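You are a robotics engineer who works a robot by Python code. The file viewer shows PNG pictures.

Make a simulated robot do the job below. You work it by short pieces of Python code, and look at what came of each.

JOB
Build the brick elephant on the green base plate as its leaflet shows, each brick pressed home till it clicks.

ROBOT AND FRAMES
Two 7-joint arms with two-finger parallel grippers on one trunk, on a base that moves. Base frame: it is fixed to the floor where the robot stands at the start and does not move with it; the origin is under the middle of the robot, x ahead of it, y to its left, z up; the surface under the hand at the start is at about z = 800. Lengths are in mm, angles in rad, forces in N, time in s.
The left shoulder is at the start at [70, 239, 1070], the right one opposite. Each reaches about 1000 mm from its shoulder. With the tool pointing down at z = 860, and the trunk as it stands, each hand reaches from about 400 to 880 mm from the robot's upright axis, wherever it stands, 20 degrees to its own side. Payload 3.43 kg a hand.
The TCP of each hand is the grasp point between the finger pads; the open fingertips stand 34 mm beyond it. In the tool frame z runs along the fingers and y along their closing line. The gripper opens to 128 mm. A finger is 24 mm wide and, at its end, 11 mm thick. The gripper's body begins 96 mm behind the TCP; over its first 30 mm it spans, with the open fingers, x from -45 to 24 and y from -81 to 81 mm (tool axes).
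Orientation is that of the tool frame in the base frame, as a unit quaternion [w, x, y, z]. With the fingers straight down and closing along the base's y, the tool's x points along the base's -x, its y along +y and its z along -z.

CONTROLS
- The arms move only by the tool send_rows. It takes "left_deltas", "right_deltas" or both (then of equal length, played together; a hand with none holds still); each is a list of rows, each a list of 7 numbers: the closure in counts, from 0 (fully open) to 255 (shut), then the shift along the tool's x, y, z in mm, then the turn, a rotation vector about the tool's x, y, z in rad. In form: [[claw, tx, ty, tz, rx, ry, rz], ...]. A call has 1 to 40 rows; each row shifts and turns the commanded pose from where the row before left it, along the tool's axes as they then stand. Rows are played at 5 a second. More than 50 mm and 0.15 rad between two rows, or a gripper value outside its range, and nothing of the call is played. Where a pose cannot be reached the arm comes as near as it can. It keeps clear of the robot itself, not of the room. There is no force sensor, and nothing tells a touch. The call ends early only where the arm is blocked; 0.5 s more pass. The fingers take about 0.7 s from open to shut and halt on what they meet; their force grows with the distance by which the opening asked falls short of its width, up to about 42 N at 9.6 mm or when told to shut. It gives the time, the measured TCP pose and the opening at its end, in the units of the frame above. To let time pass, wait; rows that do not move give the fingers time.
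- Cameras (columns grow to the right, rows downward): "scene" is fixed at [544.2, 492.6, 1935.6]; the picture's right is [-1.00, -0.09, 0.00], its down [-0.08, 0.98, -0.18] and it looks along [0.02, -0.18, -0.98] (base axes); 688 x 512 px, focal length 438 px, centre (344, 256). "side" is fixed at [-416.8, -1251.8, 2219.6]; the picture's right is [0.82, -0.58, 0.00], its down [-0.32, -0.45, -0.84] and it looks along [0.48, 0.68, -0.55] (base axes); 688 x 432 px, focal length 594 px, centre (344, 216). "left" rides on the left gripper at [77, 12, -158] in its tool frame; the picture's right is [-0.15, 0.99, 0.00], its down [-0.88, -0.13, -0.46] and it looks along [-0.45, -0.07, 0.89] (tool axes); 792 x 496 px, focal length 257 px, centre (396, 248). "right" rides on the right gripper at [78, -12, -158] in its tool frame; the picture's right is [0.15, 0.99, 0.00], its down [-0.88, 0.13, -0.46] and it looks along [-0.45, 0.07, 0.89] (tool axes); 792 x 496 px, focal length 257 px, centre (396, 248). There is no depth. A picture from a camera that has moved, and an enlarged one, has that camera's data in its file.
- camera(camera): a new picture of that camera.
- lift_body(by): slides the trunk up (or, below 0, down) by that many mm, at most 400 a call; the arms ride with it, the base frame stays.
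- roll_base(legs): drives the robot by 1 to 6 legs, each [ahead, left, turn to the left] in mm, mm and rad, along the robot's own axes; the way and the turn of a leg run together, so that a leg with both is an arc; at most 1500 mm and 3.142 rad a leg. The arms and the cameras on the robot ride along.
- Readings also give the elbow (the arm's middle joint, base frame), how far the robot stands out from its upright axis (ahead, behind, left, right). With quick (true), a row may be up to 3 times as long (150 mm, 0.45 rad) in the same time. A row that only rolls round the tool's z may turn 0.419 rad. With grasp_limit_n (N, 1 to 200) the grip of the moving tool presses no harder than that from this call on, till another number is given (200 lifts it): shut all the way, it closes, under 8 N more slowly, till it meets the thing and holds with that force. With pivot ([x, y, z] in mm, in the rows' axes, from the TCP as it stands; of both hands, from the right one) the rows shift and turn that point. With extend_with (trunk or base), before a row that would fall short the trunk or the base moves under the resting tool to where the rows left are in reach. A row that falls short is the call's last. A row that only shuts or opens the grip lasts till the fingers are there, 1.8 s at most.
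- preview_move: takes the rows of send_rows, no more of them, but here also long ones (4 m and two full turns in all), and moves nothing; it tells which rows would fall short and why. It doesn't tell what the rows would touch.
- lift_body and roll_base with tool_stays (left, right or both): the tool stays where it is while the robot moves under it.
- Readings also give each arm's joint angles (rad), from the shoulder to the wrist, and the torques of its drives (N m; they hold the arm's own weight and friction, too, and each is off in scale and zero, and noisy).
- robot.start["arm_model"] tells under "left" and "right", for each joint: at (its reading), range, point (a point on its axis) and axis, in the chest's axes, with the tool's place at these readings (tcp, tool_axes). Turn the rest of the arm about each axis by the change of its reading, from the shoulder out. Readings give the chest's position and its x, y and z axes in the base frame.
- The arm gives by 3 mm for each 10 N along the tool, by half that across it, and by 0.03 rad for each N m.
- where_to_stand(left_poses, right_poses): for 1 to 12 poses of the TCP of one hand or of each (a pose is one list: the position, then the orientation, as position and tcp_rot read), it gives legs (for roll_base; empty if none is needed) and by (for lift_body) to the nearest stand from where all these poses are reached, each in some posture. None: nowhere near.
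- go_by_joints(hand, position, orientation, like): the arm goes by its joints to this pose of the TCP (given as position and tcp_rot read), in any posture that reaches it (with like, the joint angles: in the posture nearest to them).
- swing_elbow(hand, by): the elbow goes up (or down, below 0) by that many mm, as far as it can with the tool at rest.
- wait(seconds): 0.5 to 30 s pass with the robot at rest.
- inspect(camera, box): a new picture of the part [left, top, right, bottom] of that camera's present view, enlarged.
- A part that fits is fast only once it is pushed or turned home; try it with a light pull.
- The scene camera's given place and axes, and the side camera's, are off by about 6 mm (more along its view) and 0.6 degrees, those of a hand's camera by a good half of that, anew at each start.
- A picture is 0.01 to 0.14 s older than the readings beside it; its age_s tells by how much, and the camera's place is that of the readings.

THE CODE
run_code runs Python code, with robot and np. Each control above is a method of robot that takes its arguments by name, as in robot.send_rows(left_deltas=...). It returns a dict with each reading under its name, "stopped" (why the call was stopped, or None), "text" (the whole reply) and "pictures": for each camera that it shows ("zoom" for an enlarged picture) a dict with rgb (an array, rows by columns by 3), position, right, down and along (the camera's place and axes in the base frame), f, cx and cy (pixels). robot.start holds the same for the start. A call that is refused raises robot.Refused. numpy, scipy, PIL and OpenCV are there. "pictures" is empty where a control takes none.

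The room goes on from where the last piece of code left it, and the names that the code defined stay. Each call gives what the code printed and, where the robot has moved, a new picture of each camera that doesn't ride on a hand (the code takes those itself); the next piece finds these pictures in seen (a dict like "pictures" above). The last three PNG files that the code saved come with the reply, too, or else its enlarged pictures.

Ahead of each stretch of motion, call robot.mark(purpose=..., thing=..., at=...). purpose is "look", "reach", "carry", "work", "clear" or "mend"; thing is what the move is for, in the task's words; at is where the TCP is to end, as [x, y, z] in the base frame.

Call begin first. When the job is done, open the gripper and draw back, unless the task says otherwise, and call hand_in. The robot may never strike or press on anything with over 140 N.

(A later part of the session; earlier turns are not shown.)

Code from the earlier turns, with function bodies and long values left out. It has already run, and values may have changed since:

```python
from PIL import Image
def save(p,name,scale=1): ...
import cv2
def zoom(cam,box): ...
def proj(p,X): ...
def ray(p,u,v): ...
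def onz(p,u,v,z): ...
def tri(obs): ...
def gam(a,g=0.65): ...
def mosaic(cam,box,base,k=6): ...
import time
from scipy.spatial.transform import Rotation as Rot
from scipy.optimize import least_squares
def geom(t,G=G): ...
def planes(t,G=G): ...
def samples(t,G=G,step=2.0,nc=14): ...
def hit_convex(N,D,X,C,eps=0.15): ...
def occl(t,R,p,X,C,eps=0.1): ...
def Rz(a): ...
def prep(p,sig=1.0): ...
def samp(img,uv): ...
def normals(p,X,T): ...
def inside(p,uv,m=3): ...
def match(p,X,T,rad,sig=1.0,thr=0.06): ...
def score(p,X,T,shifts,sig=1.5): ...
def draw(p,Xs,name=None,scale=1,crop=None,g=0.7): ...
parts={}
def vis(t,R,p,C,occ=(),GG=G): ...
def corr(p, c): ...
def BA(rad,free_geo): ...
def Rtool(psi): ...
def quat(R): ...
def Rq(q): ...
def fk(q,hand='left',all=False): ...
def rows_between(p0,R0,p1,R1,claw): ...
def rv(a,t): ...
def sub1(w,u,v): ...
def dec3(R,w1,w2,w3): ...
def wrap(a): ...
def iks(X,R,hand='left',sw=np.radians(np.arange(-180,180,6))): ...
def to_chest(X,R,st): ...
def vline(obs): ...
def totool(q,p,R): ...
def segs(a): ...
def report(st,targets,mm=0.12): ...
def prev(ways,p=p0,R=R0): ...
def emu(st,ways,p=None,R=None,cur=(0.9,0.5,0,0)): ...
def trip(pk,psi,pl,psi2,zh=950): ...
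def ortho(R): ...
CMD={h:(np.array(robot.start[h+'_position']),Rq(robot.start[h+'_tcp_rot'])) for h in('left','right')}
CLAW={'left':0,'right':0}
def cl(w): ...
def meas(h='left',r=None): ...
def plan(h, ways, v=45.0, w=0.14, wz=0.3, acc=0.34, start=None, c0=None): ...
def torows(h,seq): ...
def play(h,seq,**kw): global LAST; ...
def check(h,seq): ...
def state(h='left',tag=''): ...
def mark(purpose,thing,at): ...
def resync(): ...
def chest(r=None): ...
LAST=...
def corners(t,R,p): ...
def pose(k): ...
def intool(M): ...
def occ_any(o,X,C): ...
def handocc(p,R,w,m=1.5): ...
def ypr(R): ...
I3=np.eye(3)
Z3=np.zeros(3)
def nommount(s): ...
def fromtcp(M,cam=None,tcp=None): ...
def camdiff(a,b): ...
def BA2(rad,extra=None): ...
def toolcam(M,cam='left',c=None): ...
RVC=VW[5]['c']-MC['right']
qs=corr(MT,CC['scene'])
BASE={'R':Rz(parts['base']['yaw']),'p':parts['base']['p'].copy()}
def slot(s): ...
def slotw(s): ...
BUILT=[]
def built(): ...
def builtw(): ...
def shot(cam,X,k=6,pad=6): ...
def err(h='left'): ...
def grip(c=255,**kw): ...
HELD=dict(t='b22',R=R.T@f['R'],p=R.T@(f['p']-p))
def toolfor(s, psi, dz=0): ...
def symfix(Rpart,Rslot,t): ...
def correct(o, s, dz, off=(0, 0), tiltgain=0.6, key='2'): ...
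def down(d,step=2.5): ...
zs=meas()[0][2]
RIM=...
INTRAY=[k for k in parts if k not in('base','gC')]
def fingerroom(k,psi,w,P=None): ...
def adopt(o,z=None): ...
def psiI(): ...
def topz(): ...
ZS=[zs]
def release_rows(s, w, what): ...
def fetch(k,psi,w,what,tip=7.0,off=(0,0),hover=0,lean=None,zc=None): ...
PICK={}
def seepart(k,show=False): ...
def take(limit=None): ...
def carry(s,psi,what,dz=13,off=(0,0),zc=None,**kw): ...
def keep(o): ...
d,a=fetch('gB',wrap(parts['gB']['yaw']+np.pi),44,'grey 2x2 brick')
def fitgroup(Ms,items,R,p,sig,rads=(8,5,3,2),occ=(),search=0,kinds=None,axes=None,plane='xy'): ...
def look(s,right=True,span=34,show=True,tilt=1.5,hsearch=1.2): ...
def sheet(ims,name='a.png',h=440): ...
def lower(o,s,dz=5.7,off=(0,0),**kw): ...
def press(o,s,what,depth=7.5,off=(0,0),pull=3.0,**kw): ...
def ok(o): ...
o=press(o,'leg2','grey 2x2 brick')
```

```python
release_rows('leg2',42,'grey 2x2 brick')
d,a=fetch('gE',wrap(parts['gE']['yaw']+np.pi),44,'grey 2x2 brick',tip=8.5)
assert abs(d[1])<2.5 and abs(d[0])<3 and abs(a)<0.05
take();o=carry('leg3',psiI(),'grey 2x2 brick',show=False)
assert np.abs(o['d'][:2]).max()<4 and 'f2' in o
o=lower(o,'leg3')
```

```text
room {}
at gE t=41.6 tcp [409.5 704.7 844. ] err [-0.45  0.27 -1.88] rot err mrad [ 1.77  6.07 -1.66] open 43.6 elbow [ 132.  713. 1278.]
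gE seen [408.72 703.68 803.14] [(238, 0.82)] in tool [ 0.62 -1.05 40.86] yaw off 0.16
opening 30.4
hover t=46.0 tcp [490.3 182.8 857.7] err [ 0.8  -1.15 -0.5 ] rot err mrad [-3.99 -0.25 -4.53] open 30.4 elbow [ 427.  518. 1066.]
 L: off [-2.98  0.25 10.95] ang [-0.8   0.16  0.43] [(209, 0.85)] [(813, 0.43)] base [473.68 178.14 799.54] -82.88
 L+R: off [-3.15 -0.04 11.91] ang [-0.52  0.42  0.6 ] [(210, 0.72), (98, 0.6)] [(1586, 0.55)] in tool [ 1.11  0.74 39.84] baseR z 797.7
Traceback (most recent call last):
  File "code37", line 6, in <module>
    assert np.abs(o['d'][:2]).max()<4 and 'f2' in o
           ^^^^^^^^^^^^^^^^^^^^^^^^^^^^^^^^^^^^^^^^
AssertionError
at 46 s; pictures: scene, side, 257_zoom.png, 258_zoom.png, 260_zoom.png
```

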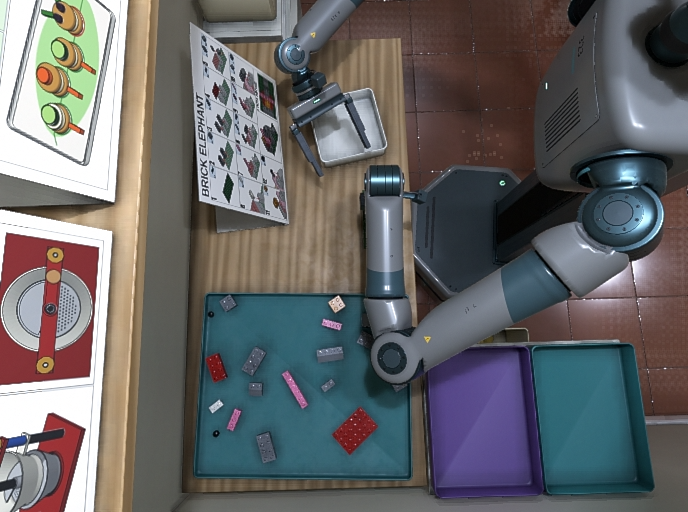

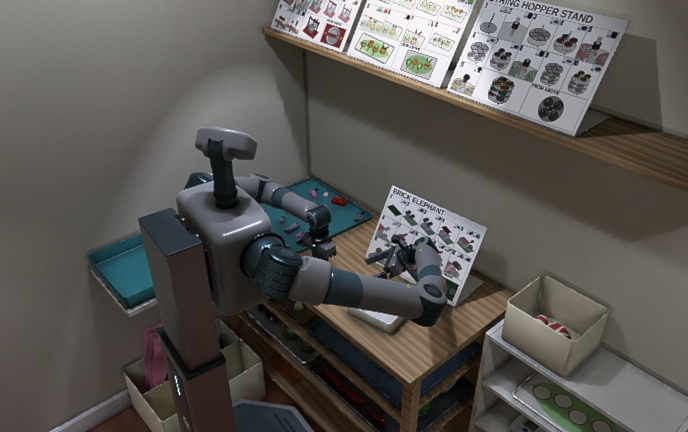

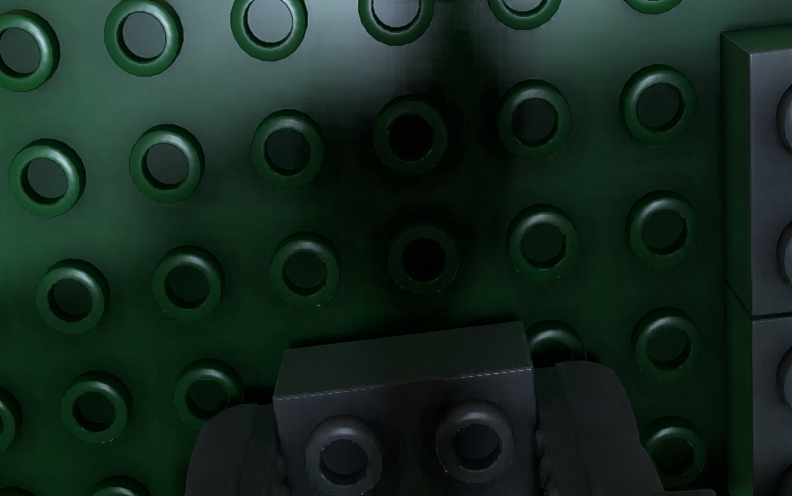

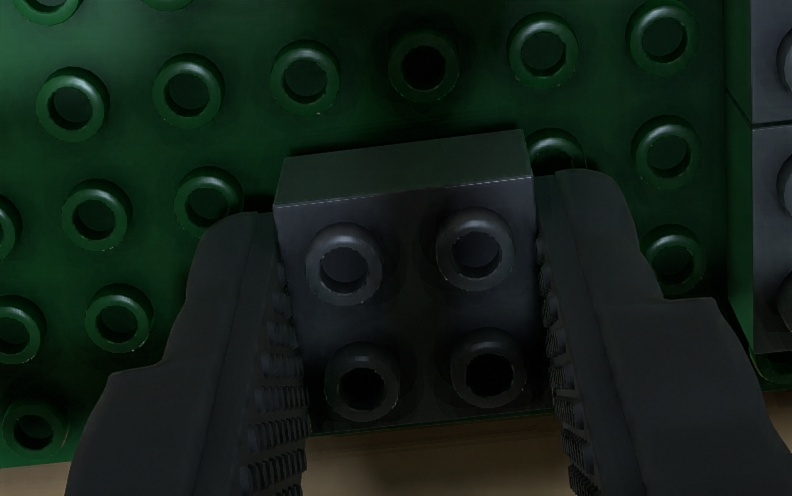

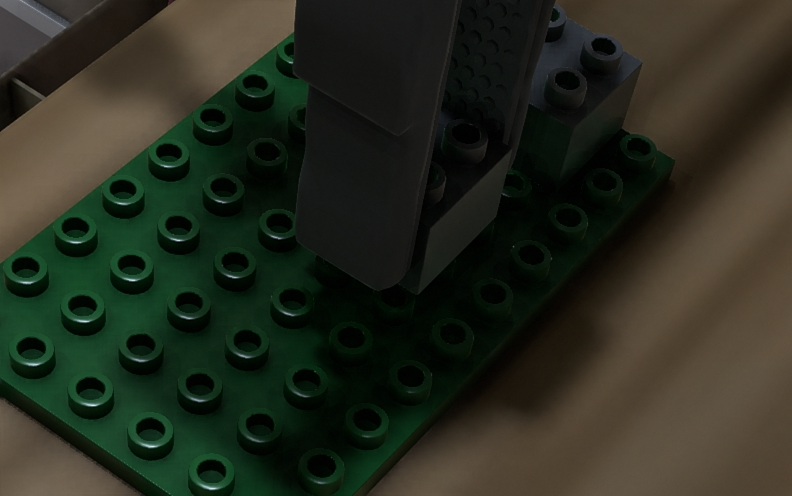

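```python
def findbase(M,occ,R,p,rng=7,yaws=np.arange(-3,3.1,.5),about=None):
    W=[(t,R@Ri,R@pi+p) for t,Ri,pi in built()];XX=[];TT=[]
    for i,wi in enumerate(W):
        X,T,K=samples(wi[0]);X=X@wi[1].T+wi[2];T=T@wi[1].T;m=inside(M,proj(M,X),12)&(K<4);X,T=X[m],T[m]
        if not len(X): continue
        m=~occl(*wi,X,M['position'])
        for o_ in W[:i]+W[i+1:]+list(occ):
            if m.any(): idx=np.where(m)[0];m[idx]&=~occ_any(o_,X[idx],M['position'])
        XX.append(X[m]);TT.append(T[m])
    X=np.vstack(XX);T=np.vstack(TT);k=np.random.RandomState(0).permutation(len(X))[:350];X,T=X[k],T[k];c=X.mean(0)
    v=c-M['position'];v/=np.linalg.norm(v);a=np.cross(v,[0,0,1.]);a/=np.linalg.norm(a);b=np.cross([0,0,1.],a)
    g=np.arange(-rng,rng+.01,0.5);sh=np.array([x*a+y*b for x in g for y in g]);best=(-1,)
    prep(M,2.0)
    for y in yaws:
        Q=Rz(np.radians(y));sc=score(M,(X-c)@Q.T+c,T@Q.T,sh,2.0)
        if sc.max()>best[0]: best=(sc.max(),Q@R,Q@(p-c)+c+sh[sc.argmax()])
    return best[1],best[2]
p,R=o['tcp'];oh=handocc(p,R,30.4)+[('b22',o['fh']['R'],o['fh']['p'])]
t0=time.time();Rb_,pb_=findbase(o['ML'],oh,Rz(np.radians(-82.8)),np.array([473,182,798.8]));print(time.time()-t0,pb_,ypr(Rb_))
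fb=fitgroup([o['ML']],built(),Rb_,pb_,[3,3,1.5,.15,.15,1],occ=oh,rads=(5,3,2));print(fb['p'],ypr(fb['R']),fb['info'])
sheet([draw(o['ML'],fb['X'],g=.5)])
```

```text
0.9097447395324707 [474.27 177.16 798.8 ] [-84.3   0.    0. ]
[474.37 177.17 799.25] [-84.46  -0.01  -0.06] [(819, 0.85)]
at 46 s; pictures: a.png
```

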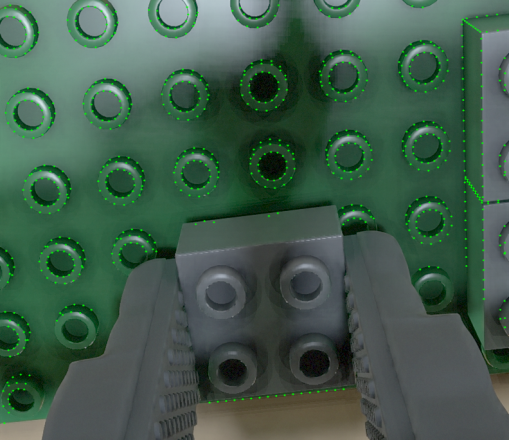

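```python
BASE['R']=Rz(np.radians(ypr(fb['R'])[0]));BASE['p'][:2]=fb['p'][:2]
def basefit(M,occ,R,p,left=True):
    sig=[3,3,1.5,.15,.15,1] if left else [2,2,2,.2,.2,.5]
    f=fitgroup([M],built(),R,p,sig,occ=occ,search=3.6,rads=(6,4,3),plane='view')
    f=fitgroup([M],built(),f['R'],f['p'],sig,occ=occ,rads=(3,2))
    if f['info'][0][1]<0.72:
        R2,p2=findbase(M,occ,R,p);g=fitgroup([M],built(),R2,p2,sig,occ=occ,rads=(6,4,3,2))
        if g['info'][0][1]>f['info'][0][1]: f=g
    return f
def look(s,right=True,span=34,show=True,tilt=1.5,hsearch=1.2):
    t,Rs,ps=slotw(s);p,R=meas();hp=p+R@HELD['p'];hR=symfix(R@HELD['R'],Rs,t);eye=t=='eye'
    X=np.vstack([corners(t,hR,hp),corners(t,Rs,ps),ps+np.array([[x,y,0] for x in(-span-12,span*.8) for y in(-span,span)])@Rz(np.arctan2(-R[1,0],-R[0,0])).T])
    ML=shot('left',X);oc=handocc(p,R,ML['open'])
    fh=fitgroup([ML],[(t,I3,Z3)],hR,hp,[2,1,1,tilt,tilt,.01 if eye else 1.5],occ=oc+builtw(),search=hsearch,axes=R,rads=(6,4,3,2))
    oh=oc+[(t,fh['R'],fh['p'])];fb=basefit(ML,oh,BASE['R'],BASE['p'])
    rel=lambda fh,fb:(fb['R'].T@(fh['p']-fb['p'])-slot(s)[2],ypr(fb['R'].T@fh['R']@slot(s)[1].T))
    d,a=rel(fh,fb);print(' L: off',d,'ang',a,fh['info'],fb['info'],'base',fb['p'],'%.2f'%ypr(fb['R'])[0])
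    out=dict(ML=ML,fh=fh,fb=fb,d=d,a=a,tcp=(p,R),cmd=CMD['left']);ims=[draw(ML,fh['X']+fb['X'],g=0.6)]
    if right:
        X=np.vstack([corners(t,hR,hp),corners(t,Rs,ps),ps+np.array([[x,y,0] for x in(-span,span) for y in(-span,span)]),ps*[1,1,0]+[0,0,BASE['p'][2]]])
        MR=corr(shot('right',X),RVC);gb=basefit(MR,oh,fb['R'],fb['p'],False)
        T=fb['R']@gb['R'].T;MR2=dict(MR);MR2.update(position=T@(MR['position']-gb['p'])+fb['p'],right=T@MR['right'],down=T@MR['down'],along=T@MR['along'])
        W=[(tt,fb['R']@Ri,fb['R']@pi+fb['p']) for tt,Ri,pi in built()]
        f2=fitgroup([ML,MR2],[(t,I3,Z3)],fh['R'],fh['p'],[2,2,2,tilt*1.5,tilt*1.5,.01 if eye else 2],occ=oc+W,axes=R,rads=(6,4,3,2))
        d,a=rel(f2,fb);print(' L+R: off',d,'ang',a,f2['info'],gb['info'],'in tool',R.T@(f2['p']-p),'baseR z %.1f'%gb['p'][2])
        out.update(MR=MR2,gb=gb)
        if gb['info'][0][1]>0.7: out.update(f2=f2,d=d,a=a)
        ims.append(draw(MR2,[f2['X'][1],(gb['X'][0]-gb['p'])@T.T+fb['p']],g=0.6))
    out['ims']=ims;out['good']='f2' in out and fb['info'][0][1]>0.62 and fh['info'][0][1]>0.6
    sheet(ims);return out
def survey(last=None,show=False,allparts=False):
    # right camera, hand at rest: where the model lies, and how the last part sits
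    X=np.vstack([corners(*w) for w in builtw()]);M=corr(shot('right',X),RVC);oc=handocc(*meas(),LAST['left_opening'])
    R2,p2=findbase(M,oc,BASE['R'],BASE['p'],rng=8);f=fitgroup([M],built(),R2,p2,[2,2,2,.2,.2,.5],occ=oc,rads=(8,5,3,2))
    print(' survey: base',f['p'],ypr(f['R']),f['info'],'moved',(f['p']-BASE['p'])[:2],'%.2f'%(ypr(f['R'])[0]-ypr(BASE['R'])[0]))
    W=[(t,f['R']@Ri,f['R']@pi+f['p']) for t,Ri,pi in built()]
    for s in (BUILT if allparts else [last] if last else []):
        i=BUILT.index(s)+1;g=fitgroup([M],[(W[i][0],I3,Z3)],W[i][1],W[i][2],[.05,.05,2,1,1,.05],occ=W[:i]+W[i+1:]+oc,rads=(6,4,3,2),axes=f['R'])
        print('   ',s,'dz %.2f'%(f['R'].T@(g['p']-W[i][2]))[2],'tilt',ypr(W[i][1].T@g['R'])[1:],g['info'])
    if f['info'][0][1]>0.7: BASE['p'][:2]=f['p'][:2];BASE['R']=Rz(np.radians(ypr(f['R'])[0]))
    SV.update(M=M,f=f,im=draw(M,f['X'],g=.6))
    if show: sheet([gam(M['rgb'],.6)],'s.png',h=show if show>1 else 520)
    return f
SV={}
o=look('leg3');keep(o);assert o['good']
o=lower(o,'leg3');assert o['good'] and np.abs(o['d'][:2]).max()<1.5
o=press(o,'leg3','grey 2x2 brick');print(ok(o))
```

```text
L: off [-4.53 -0.5  11.4 ] ang [0.74 0.22 0.62] [(210, 0.85)] [(805, 0.87)] base [474.41 177.11 799.09] -84.43
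 L+R: off [-4.53 -0.69 11.87] ang [0.72 0.14 0.6 ] [(210, 0.84), (96, 0.92)] [(1611, 0.95)] in tool [ 0.99  0.59 40.36] baseR z 798.3
 L: off [0.02 0.31 4.7 ] ang [ 0.25  0.24 -0.12] [(211, 0.87)] [(752, 0.82)] base [473.7  178.14 798.74] -84.37
 L+R: off [0.05 0.02 5.51] ang [ 0.25  0.15 -0.01] [(210, 0.83), (97, 0.9)] [(1549, 0.95)] in tool [ 1.11  0.58 39.99] baseR z 798.3
pressed t=48.7 tcp [490.3 178.8 845.5] err [-0.52 -0.82  6.5 ] rot err mrad [-4.22 -0.46  2.35] open 30.4 elbow [ 427.  511. 1062.]
   height over expected seat -1.0
   pull rise 3.7
 L: off [ 0.01  0.32 -0.28] ang [0.18 0.13 0.01] [(211, 0.86)] [(717, 0.85)] base [472.55 176.92 802.34] -84.28
 L+R: off [-0.   -0.    0.29] ang [ 0.17  0.12 -0.18] [(207, 0.84), (92, 0.91)] [(1495, 0.94)] in tool [ 1.16  0.61 40.18] baseR z 800.7
True
at 50 s; pictures: scene, side, a.png
```

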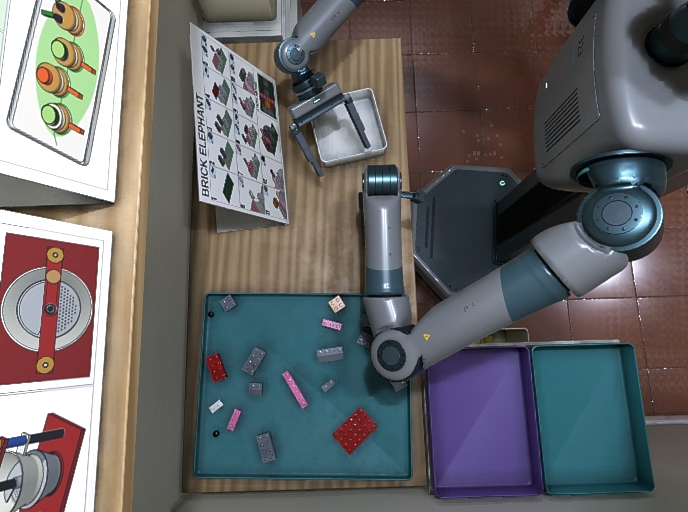

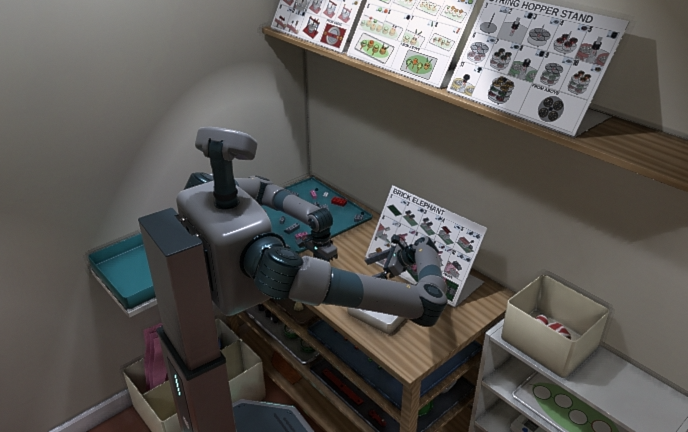

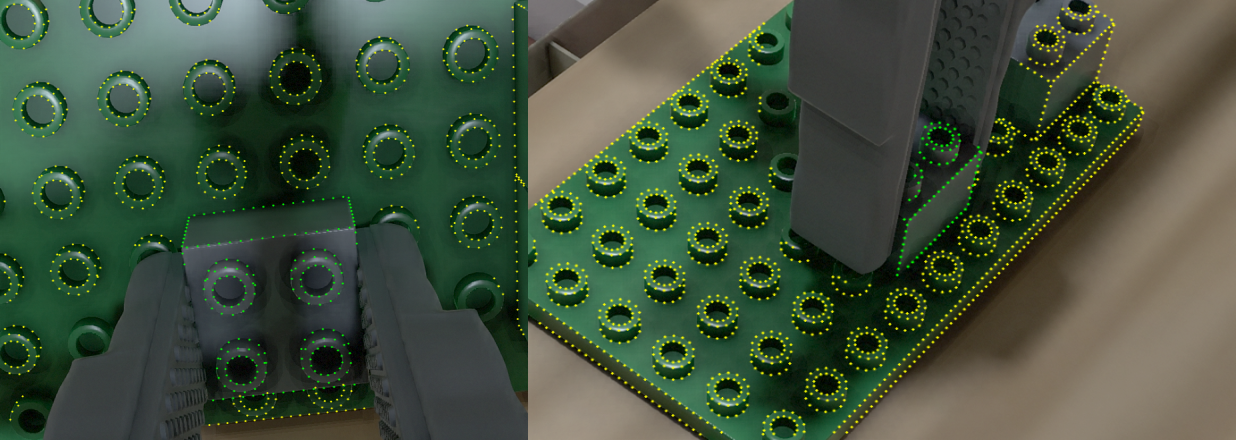

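```python
release_rows('leg3',40,'grey 2x2 brick')
d,a=fetch('gD',wrap(parts['gD']['yaw']+np.pi),40,'grey 2x2 brick',tip=9.5,off=(-3,0),hover=22)
survey('leg3',allparts=True)
def fingerprint(P,Rg,w): return np.array([[x,s*y,34] for s in(-1,1) for x in np.linspace(-12,12,13) for y in np.linspace(w/2,w/2+11,7) if abs(x)==12 or y in(w/2,w/2+11)])@Rg.T+P
def rimpts(): return np.vstack([np.c_[np.linspace(a-(b-a)*1.0,b+(b-a)*.1,400),np.full(400,818.5)] for a,b in RIM])
M=PICK['M'];f=PICK['f'];Pf=f['p']*[1,1,0]+Rtool(wrap(parts['gD']['yaw']+np.pi))@[-3,0,0]+[0,0,818.5+34]
sheet([draw(M,[f['X'][0],fingerprint(Pf,PICK['Rg'],40),rimpts()],g=.55)],h=520)
```

```text
room {'rim2': 0.7}
at gD t=54.3 tcp [409.9 593.4 865.7] err [ 1.08 -1.48 -3.18] rot err mrad [-0.6   1.91 -6.22] open 40.5 elbow [ 138.  714. 1268.]
gD seen [406.35 591.11 803.43] [(238, 0.93)] in tool [ 4.1   0.1  62.27] yaw off 0.09
 survey: base [474.35 178.01 798.23] [-84.69   0.04   0.07] [(2662, 0.96)] moved [1.8  1.09] -0.41
    leg1 dz 0.10 tilt [ 0.04 -0.15] [(254, 0.95)]
    leg2 dz 0.05 tilt [-0.07  0.23] [(230, 0.91)]
    leg3 dz 0.23 tilt [ 0.23 -0.24] [(258, 0.94)]
at 54 s; pictures: scene, side, a.png
```

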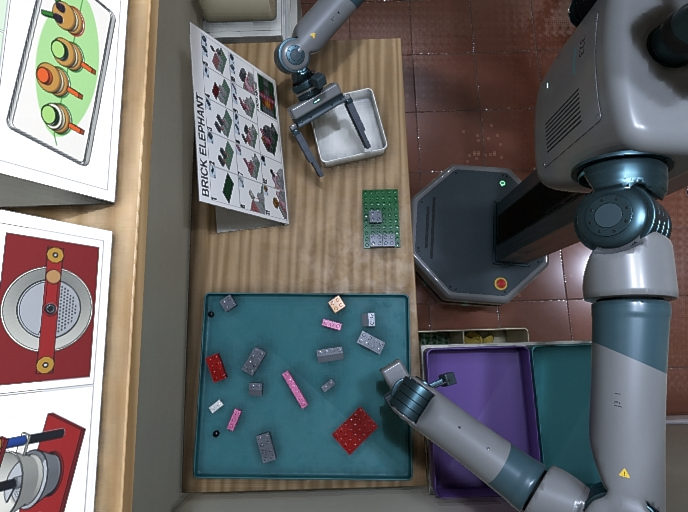

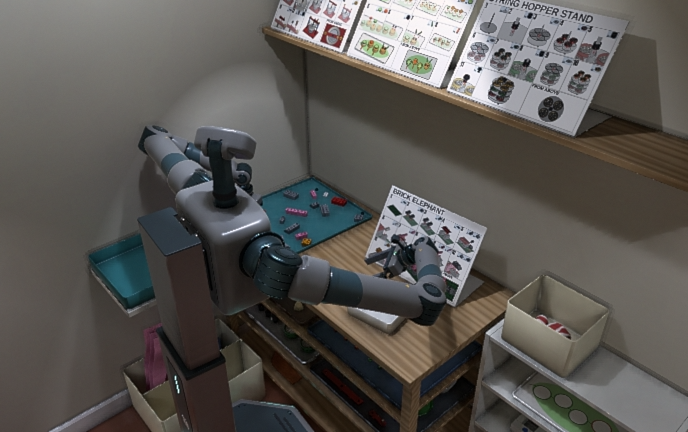

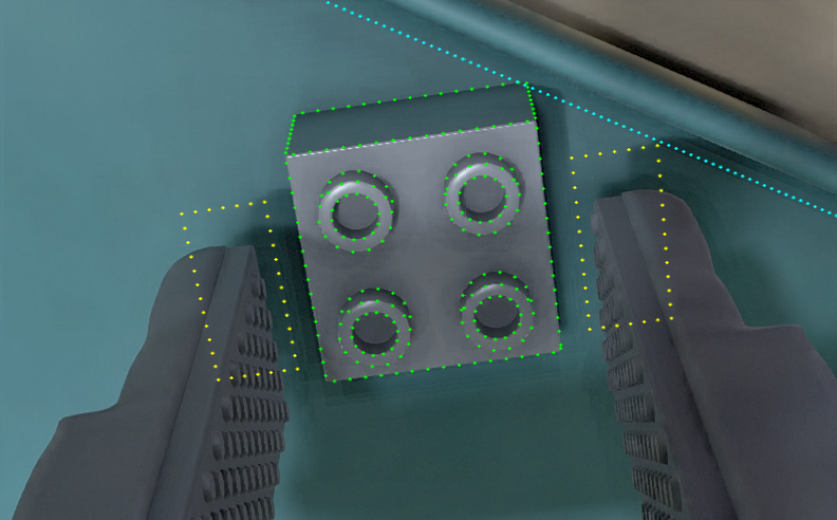

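```python
def descend(dx=0,dy=0.45,dz=42.0,turn=True):
    d=PICK['d'];p,R=PICK['tcp'];pc,Rc=CMD['left'];c=CLAW['left']
    R1=Rz(PICK['a'])@Rc if turn and parts[PICK['k']]['t']!='eye' else Rc
    P=pc+R@(d-[dx,dy,dz]);h=pc[2]-P[2];n=max(2,int(np.ceil(abs(h)/6)))
    play('left',[(P+[0,0,h*(1-(k+1)/n)**1.4],R1,c) for k in range(n)]);return seepart(PICK['k'])
d,a=descend(dx=3.5)
assert abs(d[1])<2.5 and 40<d[2]<44
take();o=carry('leg4',psiI(),'grey 2x2 brick',off=(0,-3.5))
assert o['good'] and np.abs(o['d'][:2]).max()<6
o=lower(o,'leg4',off=(0,-0.5));assert o['good'] and np.abs(o['d'][:2]).max()<1.5
o=press(o,'leg4','grey 2x2 brick');print(ok(o))
```

```text
gD seen [405.7  592.17 803.04] [(238, 0.93)] in tool [ 3.58  1.01 43.17] yaw off 0.10
opening 30.3
hover t=60.1 tcp [459.7 175.4 859.3] err [ 1.16 -0.68 -1.21] rot err mrad [-6.18  3.72  3.31] open 30.3 elbow [ 423.  508. 1056.]
 L: off [ 0.7  -1.83 10.59] ang [-0.67 -0.49  0.17] [(213, 0.85)] [(649, 0.75)] base [473.72 177.76 799.08] -84.34
 L+R: off [ 0.72 -1.96 11.1 ] ang [-0.76 -0.57  0.49] [(213, 0.8), (63, 0.94)] [(1845, 0.95)] in tool [ 3.61  0.46 42.74] baseR z 798.6
 L: off [-0.3  -0.86  5.45] ang [-0.21  0.02  0.23] [(213, 0.85)] [(608, 0.77)] base [475.16 177.28 798.66] -84.26
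 L+R: off [-0.3  -0.98  5.9 ] ang [-0.24  0.04  0.41] [(213, 0.81), (58, 0.91)] [(1822, 0.95)] in tool [ 3.58  0.48 42.78] baseR z 798.6
pressed t=63.3 tcp [460.9 175.  849.4] err [-0.28 -1.6   7.71] rot err mrad [-1.67 -1.46 -4.1 ] open 30.2 elbow [ 420.  509. 1054.]
   height over expected seat 0.2
   pull rise 1.3
 L: off [ 0.02  0.22 -0.3 ] ang [-0.05  0.13  0.22] [(213, 0.86)] [(617, 0.81)] base [472.87 177.54 801.3 ] -84.39
 L+R: off [-0.    0.21 -0.35] ang [0.01 0.16 0.13] [(197, 0.86), (59, 0.61)] [(1824, 0.93)] in tool [ 3.44  0.51 43.38] baseR z 801.4
True
at 64 s; pictures: scene, side, a.png
```

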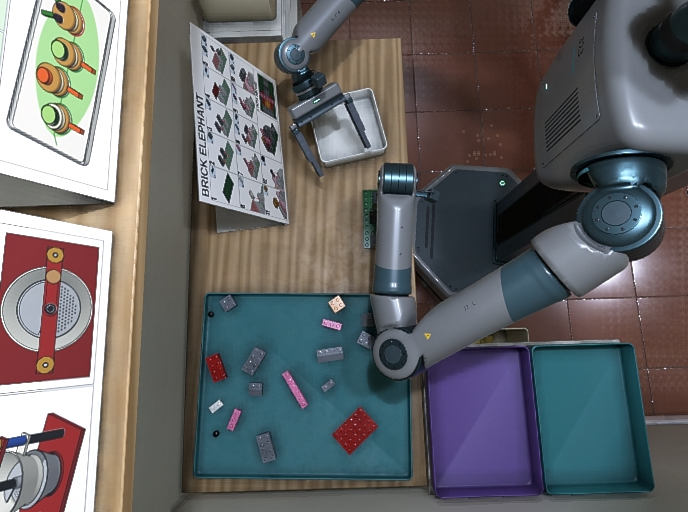

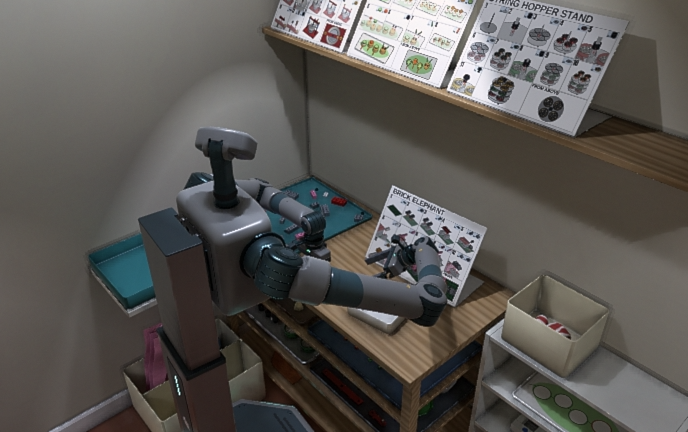

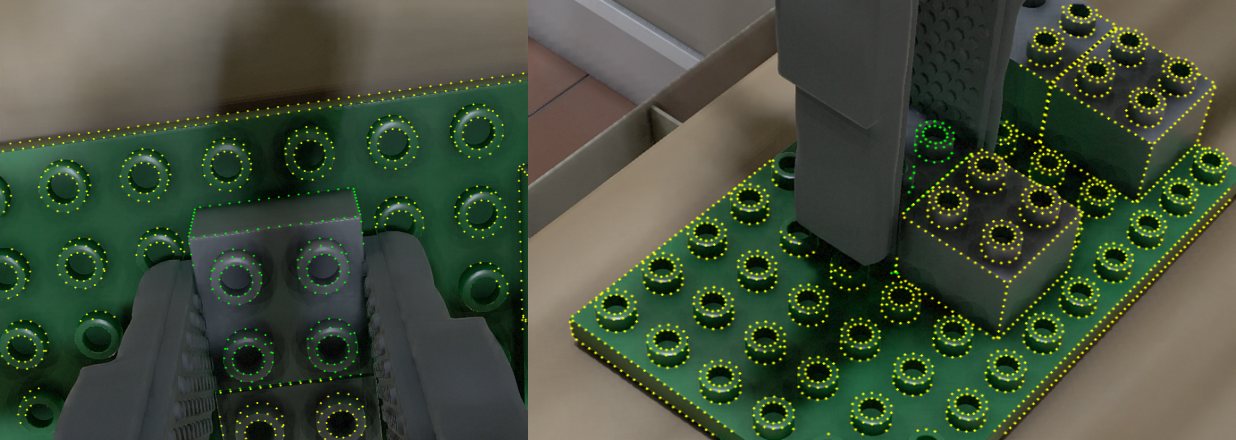

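```python
release_rows('leg4',40,'grey 2x2 brick')
def settle(dx=0,dz=42.0,tolx=3,toly=2.5,tolz=1.6):
    d,a=PICK['d'],PICK['a']
    if abs(d[0]-dx)>tolx or abs(d[1]-.45)>toly or abs(d[2]-dz)>tolz or (abs(a)>0.04 and parts[PICK['k']]['t']!='eye'): d,a=descend(dx=dx,dz=dz)
    return d,a
d,a=fetch('L1',wrap(parts['L1']['yaw']+np.pi),44,'grey 2x4 brick',tip=10)
survey('leg4');assert PICK['f']['info'][0][1]>.65
settle();take();o=carry('hip',psiI(),'grey 2x4 brick',span=40)
assert o['good'] and np.abs(o['d'][:2]).max()<5
o=lower(o,'hip',span=40);assert o['good'] and np.abs(o['d'][:2]).max()<1.5
o=press(o,'hip','grey 2x4 brick',depth=12,span=40);print(ok(o))
```

```text
room {'s1': 5.8}
at L1 t=69.0 tcp [478.8 501.5 846.2] err [-0.53 -0.51 -1.18] rot err mrad [-1.57  2.35  2.8 ] open 44.0 elbow [ 226.  696. 1196.]
L1 seen [478.79 501.57 803.38] [(413, 0.89)] in tool [-0.03  0.16 42.82] yaw off -0.12
 survey: base [472.22 178.42 798.69] [-84.45  -0.01  -0.02] [(2659, 0.95)] moved [-0.66  0.87] -0.05
    leg4 dz 0.14 tilt [0.09 0.16] [(235, 0.93)]
opening 30.2
hover t=73.4 tcp [466.6 243.1 879.1] err [ 0.56  1.44 -0.25] rot err mrad [ 1.9   2.09 -0.87] open 30.2 elbow [ 392.  570. 1091.]
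 L: off [-1.2  -0.53 11.06] ang [ 0.02  0.32 -0.07] [(374, 0.83)] [(653, 0.76)] base [472.97 178.83 799.49] -84.58
 L+R: off [-1.18 -0.65 11.56] ang [ 0.04  0.   -0.05] [(374, 0.73), (218, 0.85)] [(1173, 0.9)] in tool [ 0.24  0.51 42.46] baseR z 798.6
 L: off [ 0.49 -0.48  4.71] ang [ 0.02  0.31 -0.15] [(374, 0.8)] [(581, 0.79)] base [473.49 178.31 800.05] -84.59
 L+R: off [ 0.45 -0.7   5.15] ang [-0.    0.2  -0.27] [(374, 0.8), (218, 0.9)] [(1100, 0.92)] in tool [ 0.33  0.57 42.51] baseR z 798.7
pressed t=76.7 tcp [468.1 239.7 867.1] err [ 0.69 -1.36 10.76] rot err mrad [ 1.87  2.58 -0.15] open 30.2 elbow [ 387.  571. 1086.]
   height over expected seat -1.2
   pull rise 3.5
 L: off [-0.12 -0.2  -0.22] ang [ 0.26  0.43 -0.34] [(374, 0.81)] [(574, 0.76)] base [473.5  178.18 802.55] -84.82
 L+R: off [-0.13 -0.26 -0.06] ang [ 0.3   0.34 -0.29] [(374, 0.81), (217, 0.83)] [(1149, 0.93)] in tool [ 0.39  0.58 42.47] baseR z 802.1
True
at 78 s; pictures: scene, side, a.png
```

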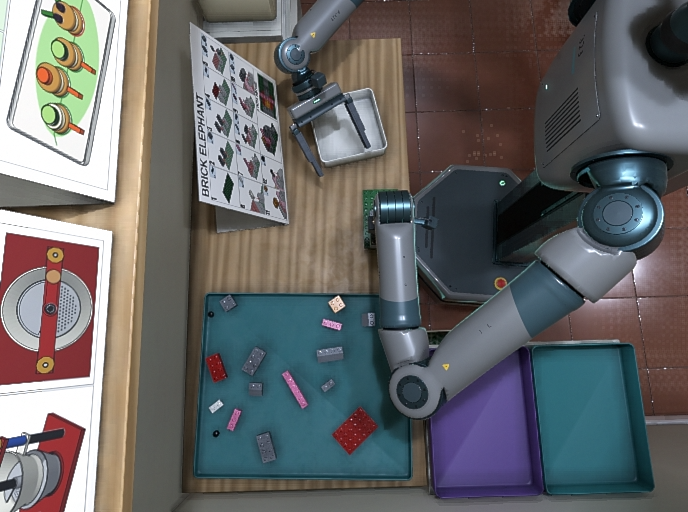

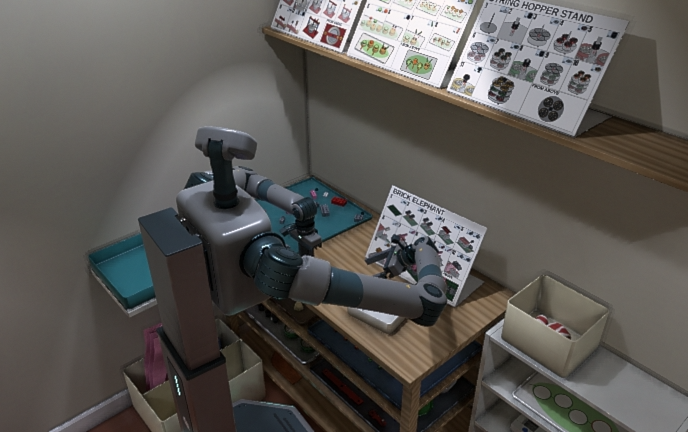

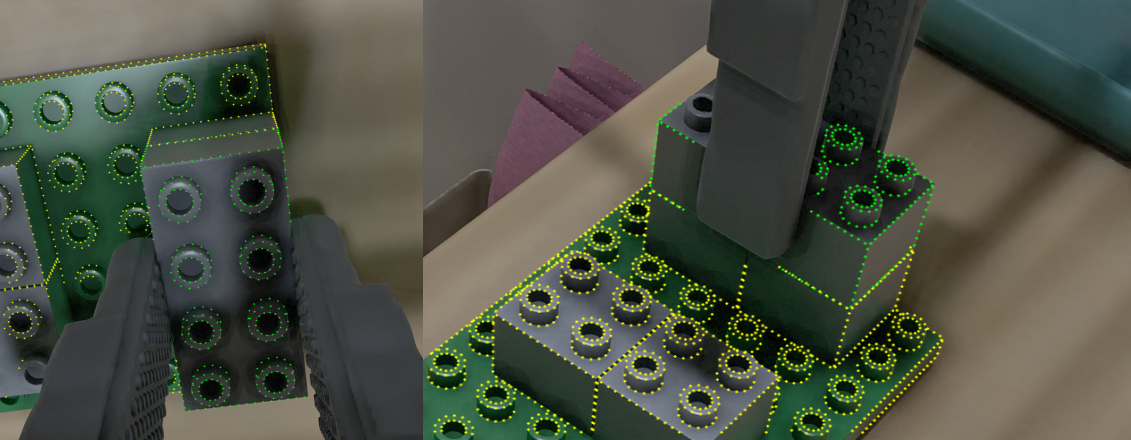

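```python
release_rows('hip',40,'grey 2x4 brick')
d,a=fetch('L2',wrap(parts['L2']['yaw']),44,'grey 2x4 brick',tip=9.5)
survey('hip');assert PICK['f']['info'][0][1]>.65
settle();take();o=carry('shoulder',psiI(),'grey 2x4 brick',span=40)
assert o['good'] and np.abs(o['d'][:2]).max()<5
o=lower(o,'shoulder',span=40);assert o['good'] and np.abs(o['d'][:2]).max()<1.5
o=press(o,'shoulder','grey 2x4 brick',depth=12,span=40);print(ok(o))
```

```text
room {}
at L2 t=82.5 tcp [765.5 569.4 845.9] err [ 0.75  0.55 -0.98] rot err mrad [-2.32 -3.82 -0.42] open 43.9 elbow [ 424.  563. 1140.]
L2 seen [763.64 569.21 803.5 ] [(413, 0.91)] in tool [ 0.96  1.79 42.39] yaw off 0.01
 survey: base [473.3  179.19 798.7 ] [-85.03   0.02   0.06] [(2731, 0.95)] moved [-0.2   1.01] -0.21
    hip dz 0.04 tilt [ 0.03 -0.02] [(435, 0.96)]
opening 30.8
hover t=87.5 tcp [474.8 178.3 877.9] err [ 0.51 -0.52 -1.02] rot err mrad [-2.08  1.91  1.26] open 30.6 elbow [ 432.  516. 1078.]
 L: off [-0.39 -0.14 10.98] ang [ 0.72 -0.46 -0.17] [(377, 0.88)] [(1001, 0.79)] base [474.   178.17 798.62] -84.65
 L+R: off [-0.43 -0.23 11.49] ang [ 0.83 -0.57  0.06] [(376, 0.76), (210, 0.91)] [(1563, 0.94)] in tool [ 0.89  0.44 42.19] baseR z 799.4
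 L: off [0.16 0.01 5.49] ang [ 0.25  0.1  -0.25] [(379, 0.83)] [(970, 0.79)] base [472.32 178.44 799.29] -84.61
 L+R: off [ 0.15 -0.07  5.8 ] ang [ 0.29  0.02 -0.19] [(376, 0.84), (212, 0.92)] [(1538, 0.93)] in tool [ 0.86  0.42 42.42] baseR z 799.3
pressed t=90.7 tcp [474.4 176.9 866. ] err [-0.24 -1.41 10.67] rot err mrad [ 4.11 -0.82  2.81] open 30.6 elbow [ 433.  511. 1071.]
   height over expected seat -1.3
   pull rise 3.6
 L: off [-0.07  0.32 -0.31] ang [-0.07  0.02 -0.16] [(377, 0.82)] [(917, 0.82)] base [473.96 177.89 801.53] -84.98
 L+R: off [-0.14 -0.03  0.26] ang [-0.06  0.13 -0.33] [(376, 0.82), (211, 0.86)] [(1503, 0.91)] in tool [ 1.05  0.47 42.22] baseR z 800.6
True
at 92 s; pictures: scene, side, a.png
```

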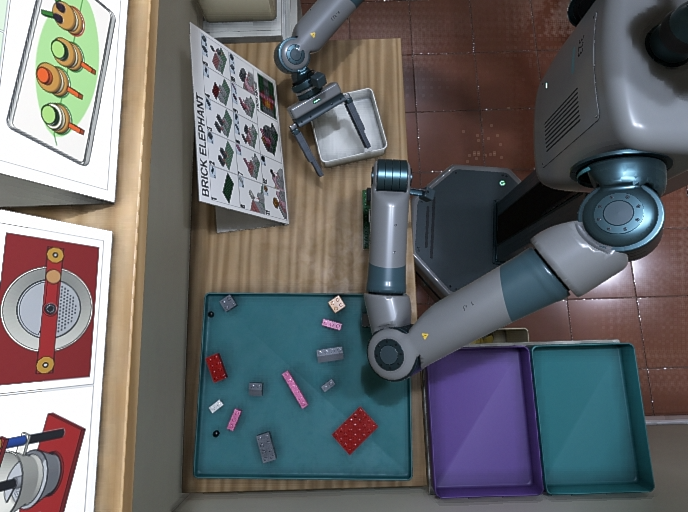

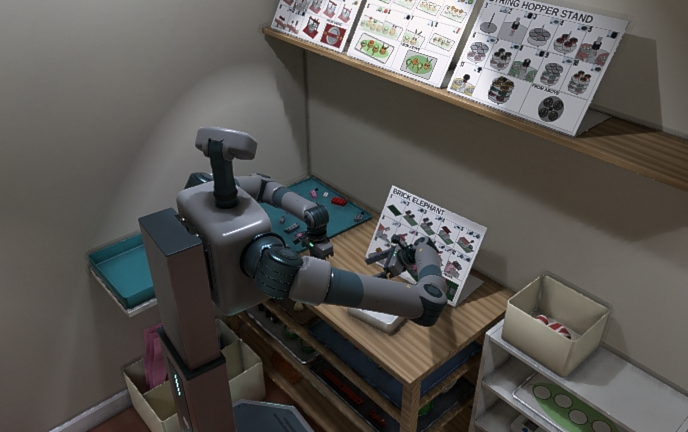

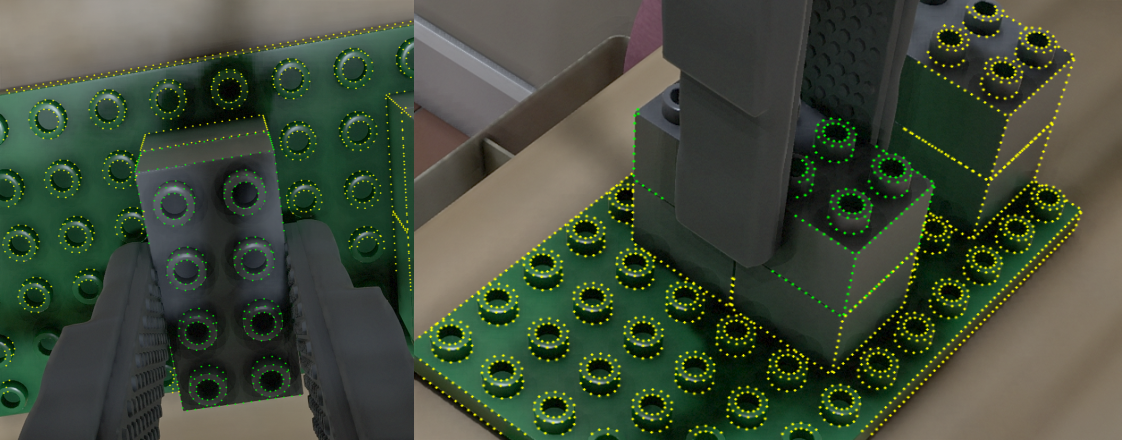

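```python
release_rows('shoulder',40,'grey 2x4 brick')
d,a=fetch('rp',wrap(parts['rp']['yaw']-np.pi/2),108,'red 4x6 plate',tip=2,hover=12)
survey('shoulder');assert PICK['f']['info'][0][1]>.65
d,a=descend(dz=35.0);state();sheet([PICK['im']])
```

```text
room {}
at rp t=97.0 tcp [504.  714.2 851. ] err [ 0.2  -0.04 -0.38] rot err mrad [0.72 1.86 1.96] open 108.7 elbow [ 190.  708. 1225.]
rp seen [502.69 713.44 804.33] [(1068, 0.85)] in tool [ 0.37 -1.41 46.67] yaw off -0.07
 survey: base [475.26 180.32 800.05] [-85.28   0.09  -0.01] [(2583, 0.94)] moved [1.3  2.43] -0.29
    shoulder dz 0.10 tilt [ 0.11 -0.13] [(440, 0.97)]
rp seen [502.84 713.34 804.55] [(1067, 0.86)] in tool [ 0.1   1.01 35.85] yaw off -0.08
 t=98.0 tcp [502.3 712.5 840.4] err [ 0.05 -0.63  0.68] rot err mrad [0.72 1.86 3.1 ] open 108.7 elbow [ 192.  707. 1224.]
at 98 s; pictures: scene, side, a.png
```

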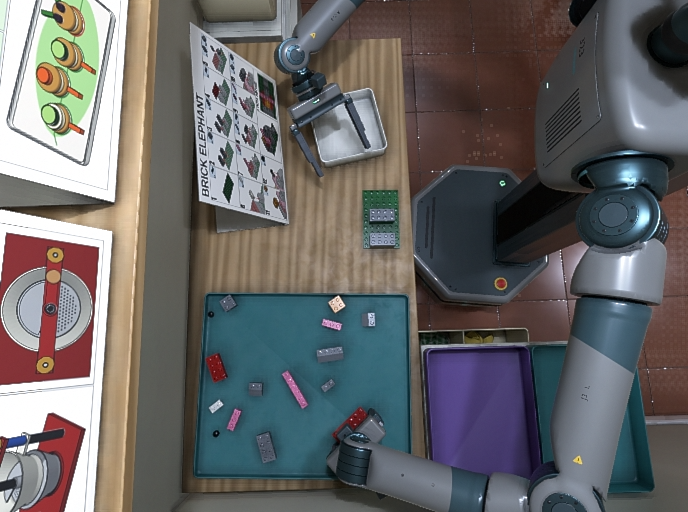

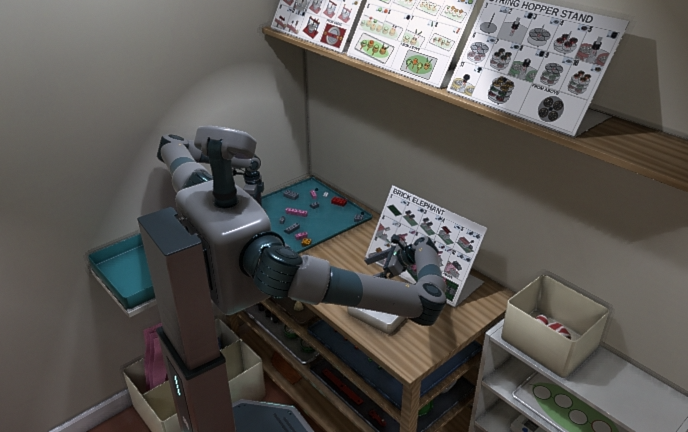

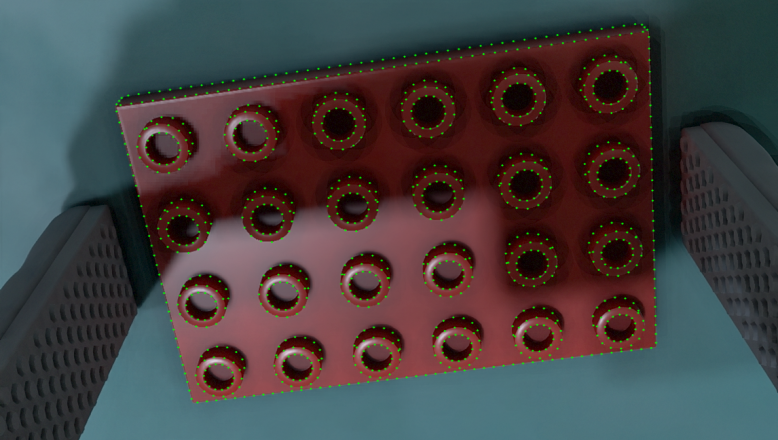

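```python
def take(limit=None,sink=0):
    k=PICK['k'];f=PICK['f'];p,R=PICK['tcp'];t=parts[k]['t'];pc,Rc=CMD['left'];P=pc-[0,0,sink]
    play('left',([(P,Rc,CLAW['left'])] if sink else [])+[(P,Rc,255)],**({} if limit is None else dict(grasp_limit_n=limit)));print('opening',LAST['left_opening'])
    HELD.update(t=t,R=R.T@(Rz(-PICK['a']) if t!='eye' else I3)@f['R'],p=np.array([PICK['d'][0],0.45,PICK['d'][2]-0.3-sink]));INTRAY.remove(k)
take(sink=0.8);assert 90<LAST['left_opening']<97
o=carry('belly',psiI(),'red 4x6 plate',span=52)
assert o['good'] and np.abs(o['d'][:2]).max()<5
o=lower(o,'belly',span=52)
```

```text
opening 94.8
hover t=103.3 tcp [472.4 212.2 889.7] err [-0.36  0.43 -1.09] rot err mrad [-2.08  1.92 -2.36] open 94.8 elbow [ 418.  546. 1094.]
 L: off [-1.34  1.28 11.43] ang [-0.49 -0.12 -0.06] [(1042, 0.89)] [(833, 0.73)] base [473.68 179.17 798.1 ] -85.00
 L+R: off [-1.36  1.22 11.57] ang [-0.53 -0.26 -0.1 ] [(1040, 0.9), (770, 0.95)] [(1004, 0.9)] in tool [ 0.26  0.47 35.27] baseR z 798.2
 L: off [-0.08  0.47  5.23] ang [0.33 0.17 0.15] [(1040, 0.88)] [(794, 0.76)] base [473.34 179.44 799.38] -85.13
 L+R: off [-0.1  0.4  5.4] ang [0.3  0.03 0.1 ] [(1040, 0.89), (767, 0.94)] [(950, 0.9)] in tool [ 0.26  0.47 35.24] baseR z 798.2
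at 105 s; pictures: scene, side, a.png
```

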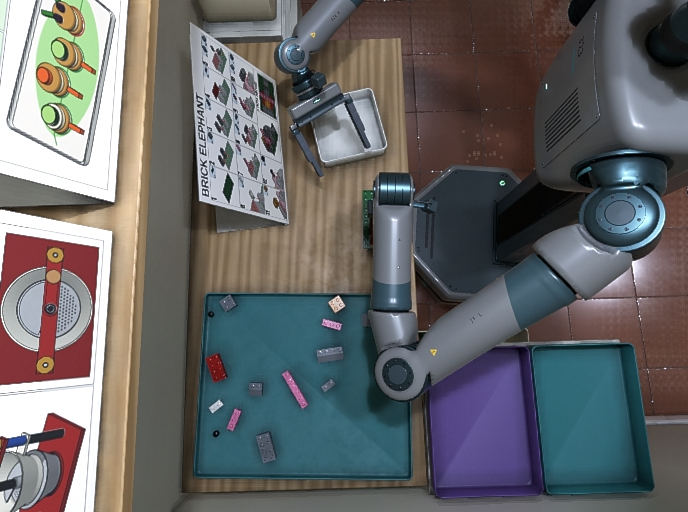

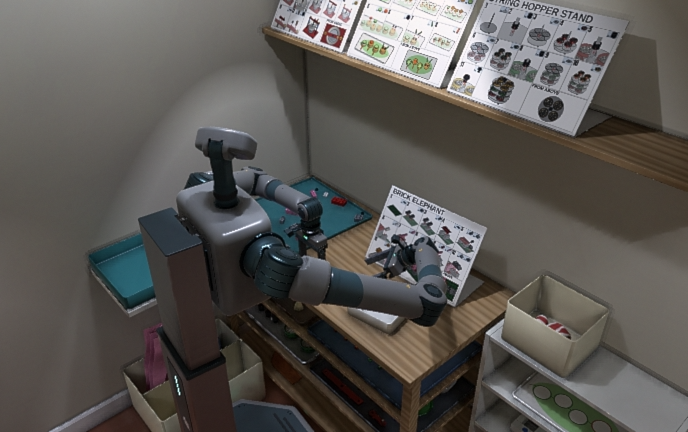

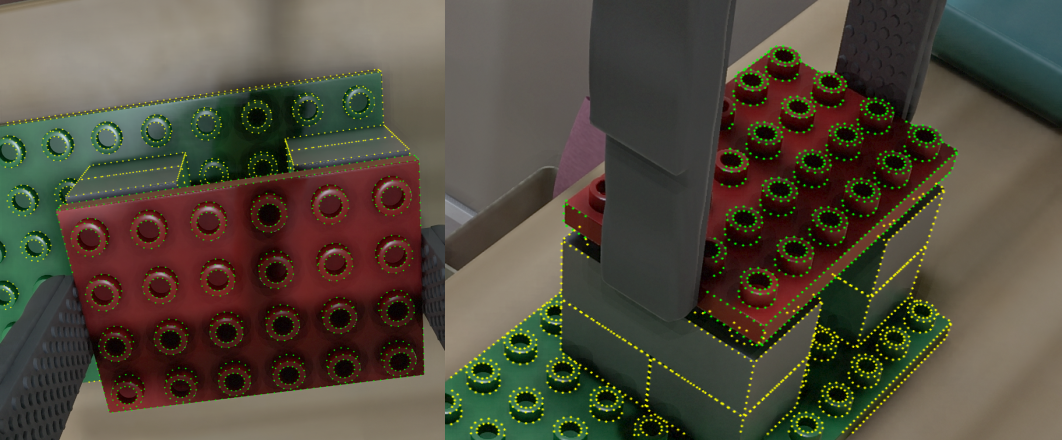

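```python
o=press(o,'belly','red 4x6 plate',depth=15,span=52);print(ok(o))
sheet([gam(o['MR']['rgb'],.55)],h=600)
```

```text
pressed t=106.8 tcp [470.4 209.6 878.3] err [-0.84 -0.47 13.78] rot err mrad [ 5.35 -2.82 -2.48] open 94.5 elbow [ 419.  539. 1086.]
   height over expected seat -1.2
   pull rise 2.6
 L: off [0.06 0.16 0.42] ang [-0.15  0.1  -0.11] [(1038, 0.86)] [(776, 0.69)] base [473.71 178.23 800.47] -85.11
 L+R: off [0.06 0.08 0.56] ang [-0.14  0.11  0.02] [(1038, 0.86), (770, 0.92)] [(897, 0.89)] in tool [ 0.27  0.43 35.13] baseR z 800.1
True
at 108 s; pictures: scene, side, a.png
```

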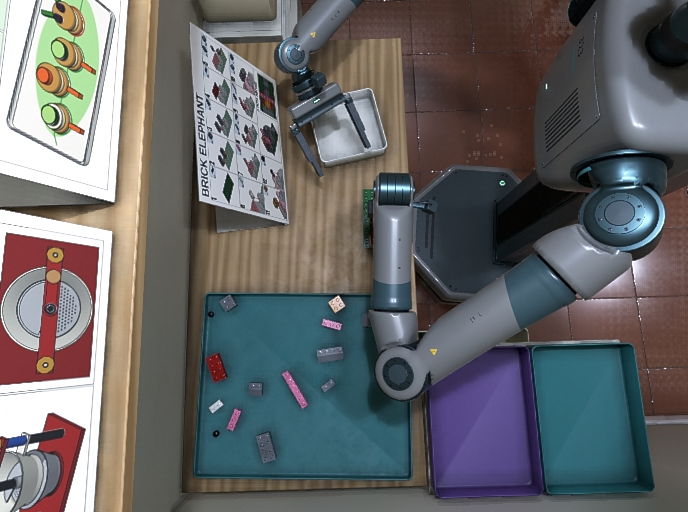

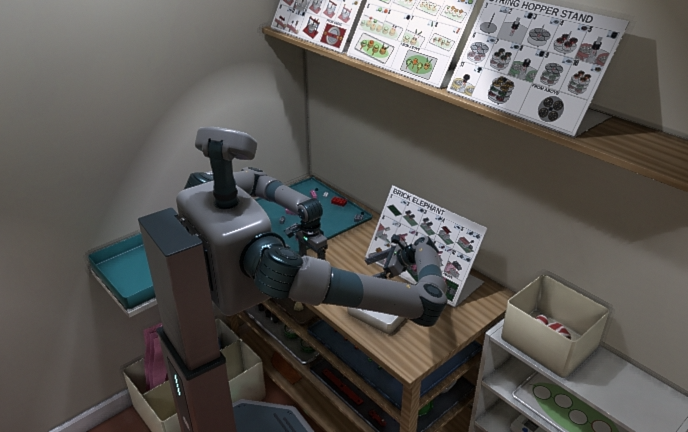

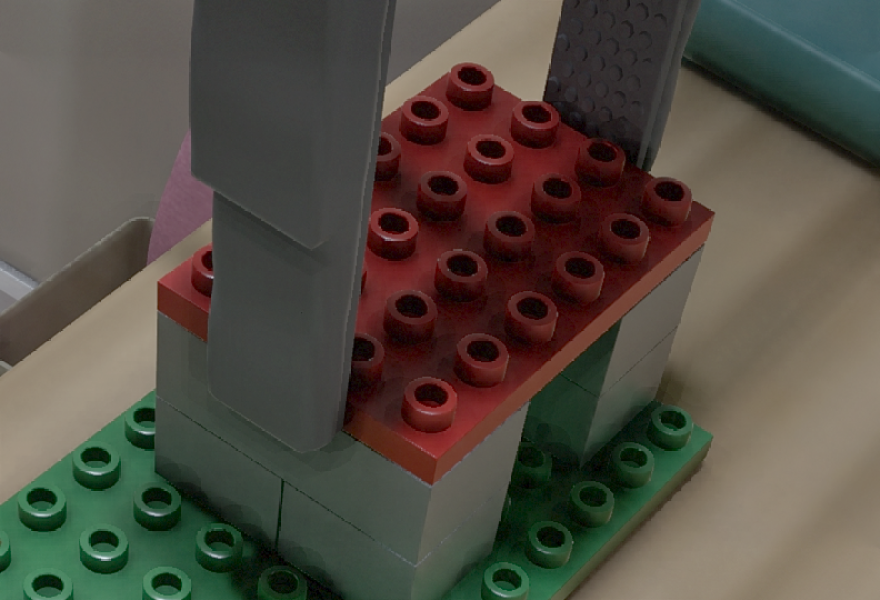

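```python
release_rows('belly',105,'red 4x6 plate')
ps=wrap(parts['s1']['yaw']+np.pi/2);print(np.degrees(ps))
d,a=fetch('s1',ps,44,'grey 2x2 slope brick',tip=9.3,off=(1.5,0))
survey('belly',show=520);assert PICK['f']['info'][0][1]>.65
settle(dx=-1.5);take()
o=carry('trunk1',psiI()-np.pi/2,'grey 2x2 slope brick');print(LAST['left_joint angles'])
```

```text
6.414658329826782
room {}
at s1 t=111.4 tcp [488.3 446.4 845.3] err [-0.05  0.03 -1.38] rot err mrad [-2.11  1.88 -3.95] open 43.7 elbow [ 258.  679. 1173.]
s1 seen [488.72 446.42 804.05] [(190, 0.68)] in tool [-0.5   0.05 41.25] yaw off 0.31
 survey: base [473.45 179.53 797.57] [-85.25   0.13   0.06] [(2900, 0.9)] moved [-0.26  1.3 ] -0.14
    belly dz 0.06 tilt [0.02 0.11] [(1085, 0.97)]
opening 30.3
Traceback (most recent call last):
  File "code47", line 7, in <module>
    o=carry('trunk1',psiI()-np.pi/2,'grey 2x2 slope brick');print(LAST['left_joint angles'])
  File "code34", line 52, in carry
    mark('carry',what,Ph-[0,0,dz]);play('left',seq);state(tag='hover')
                                   ~~~~^^^^^^^^^^^^
  File "code20", line 43, in play
    s=seq[i:i+40];r=robot.send_rows(**{h+'_deltas':torows(h,s)},**kw);LAST=r
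                    ~~~~~~~~~~~~~~~^^^^^^^^^^^^^^^^^^^^^^^^^^^^^^^^^^
Refused: row 3 steps farther than a row can; nothing moved
at 112 s; pictures: scene, side, s.png
```

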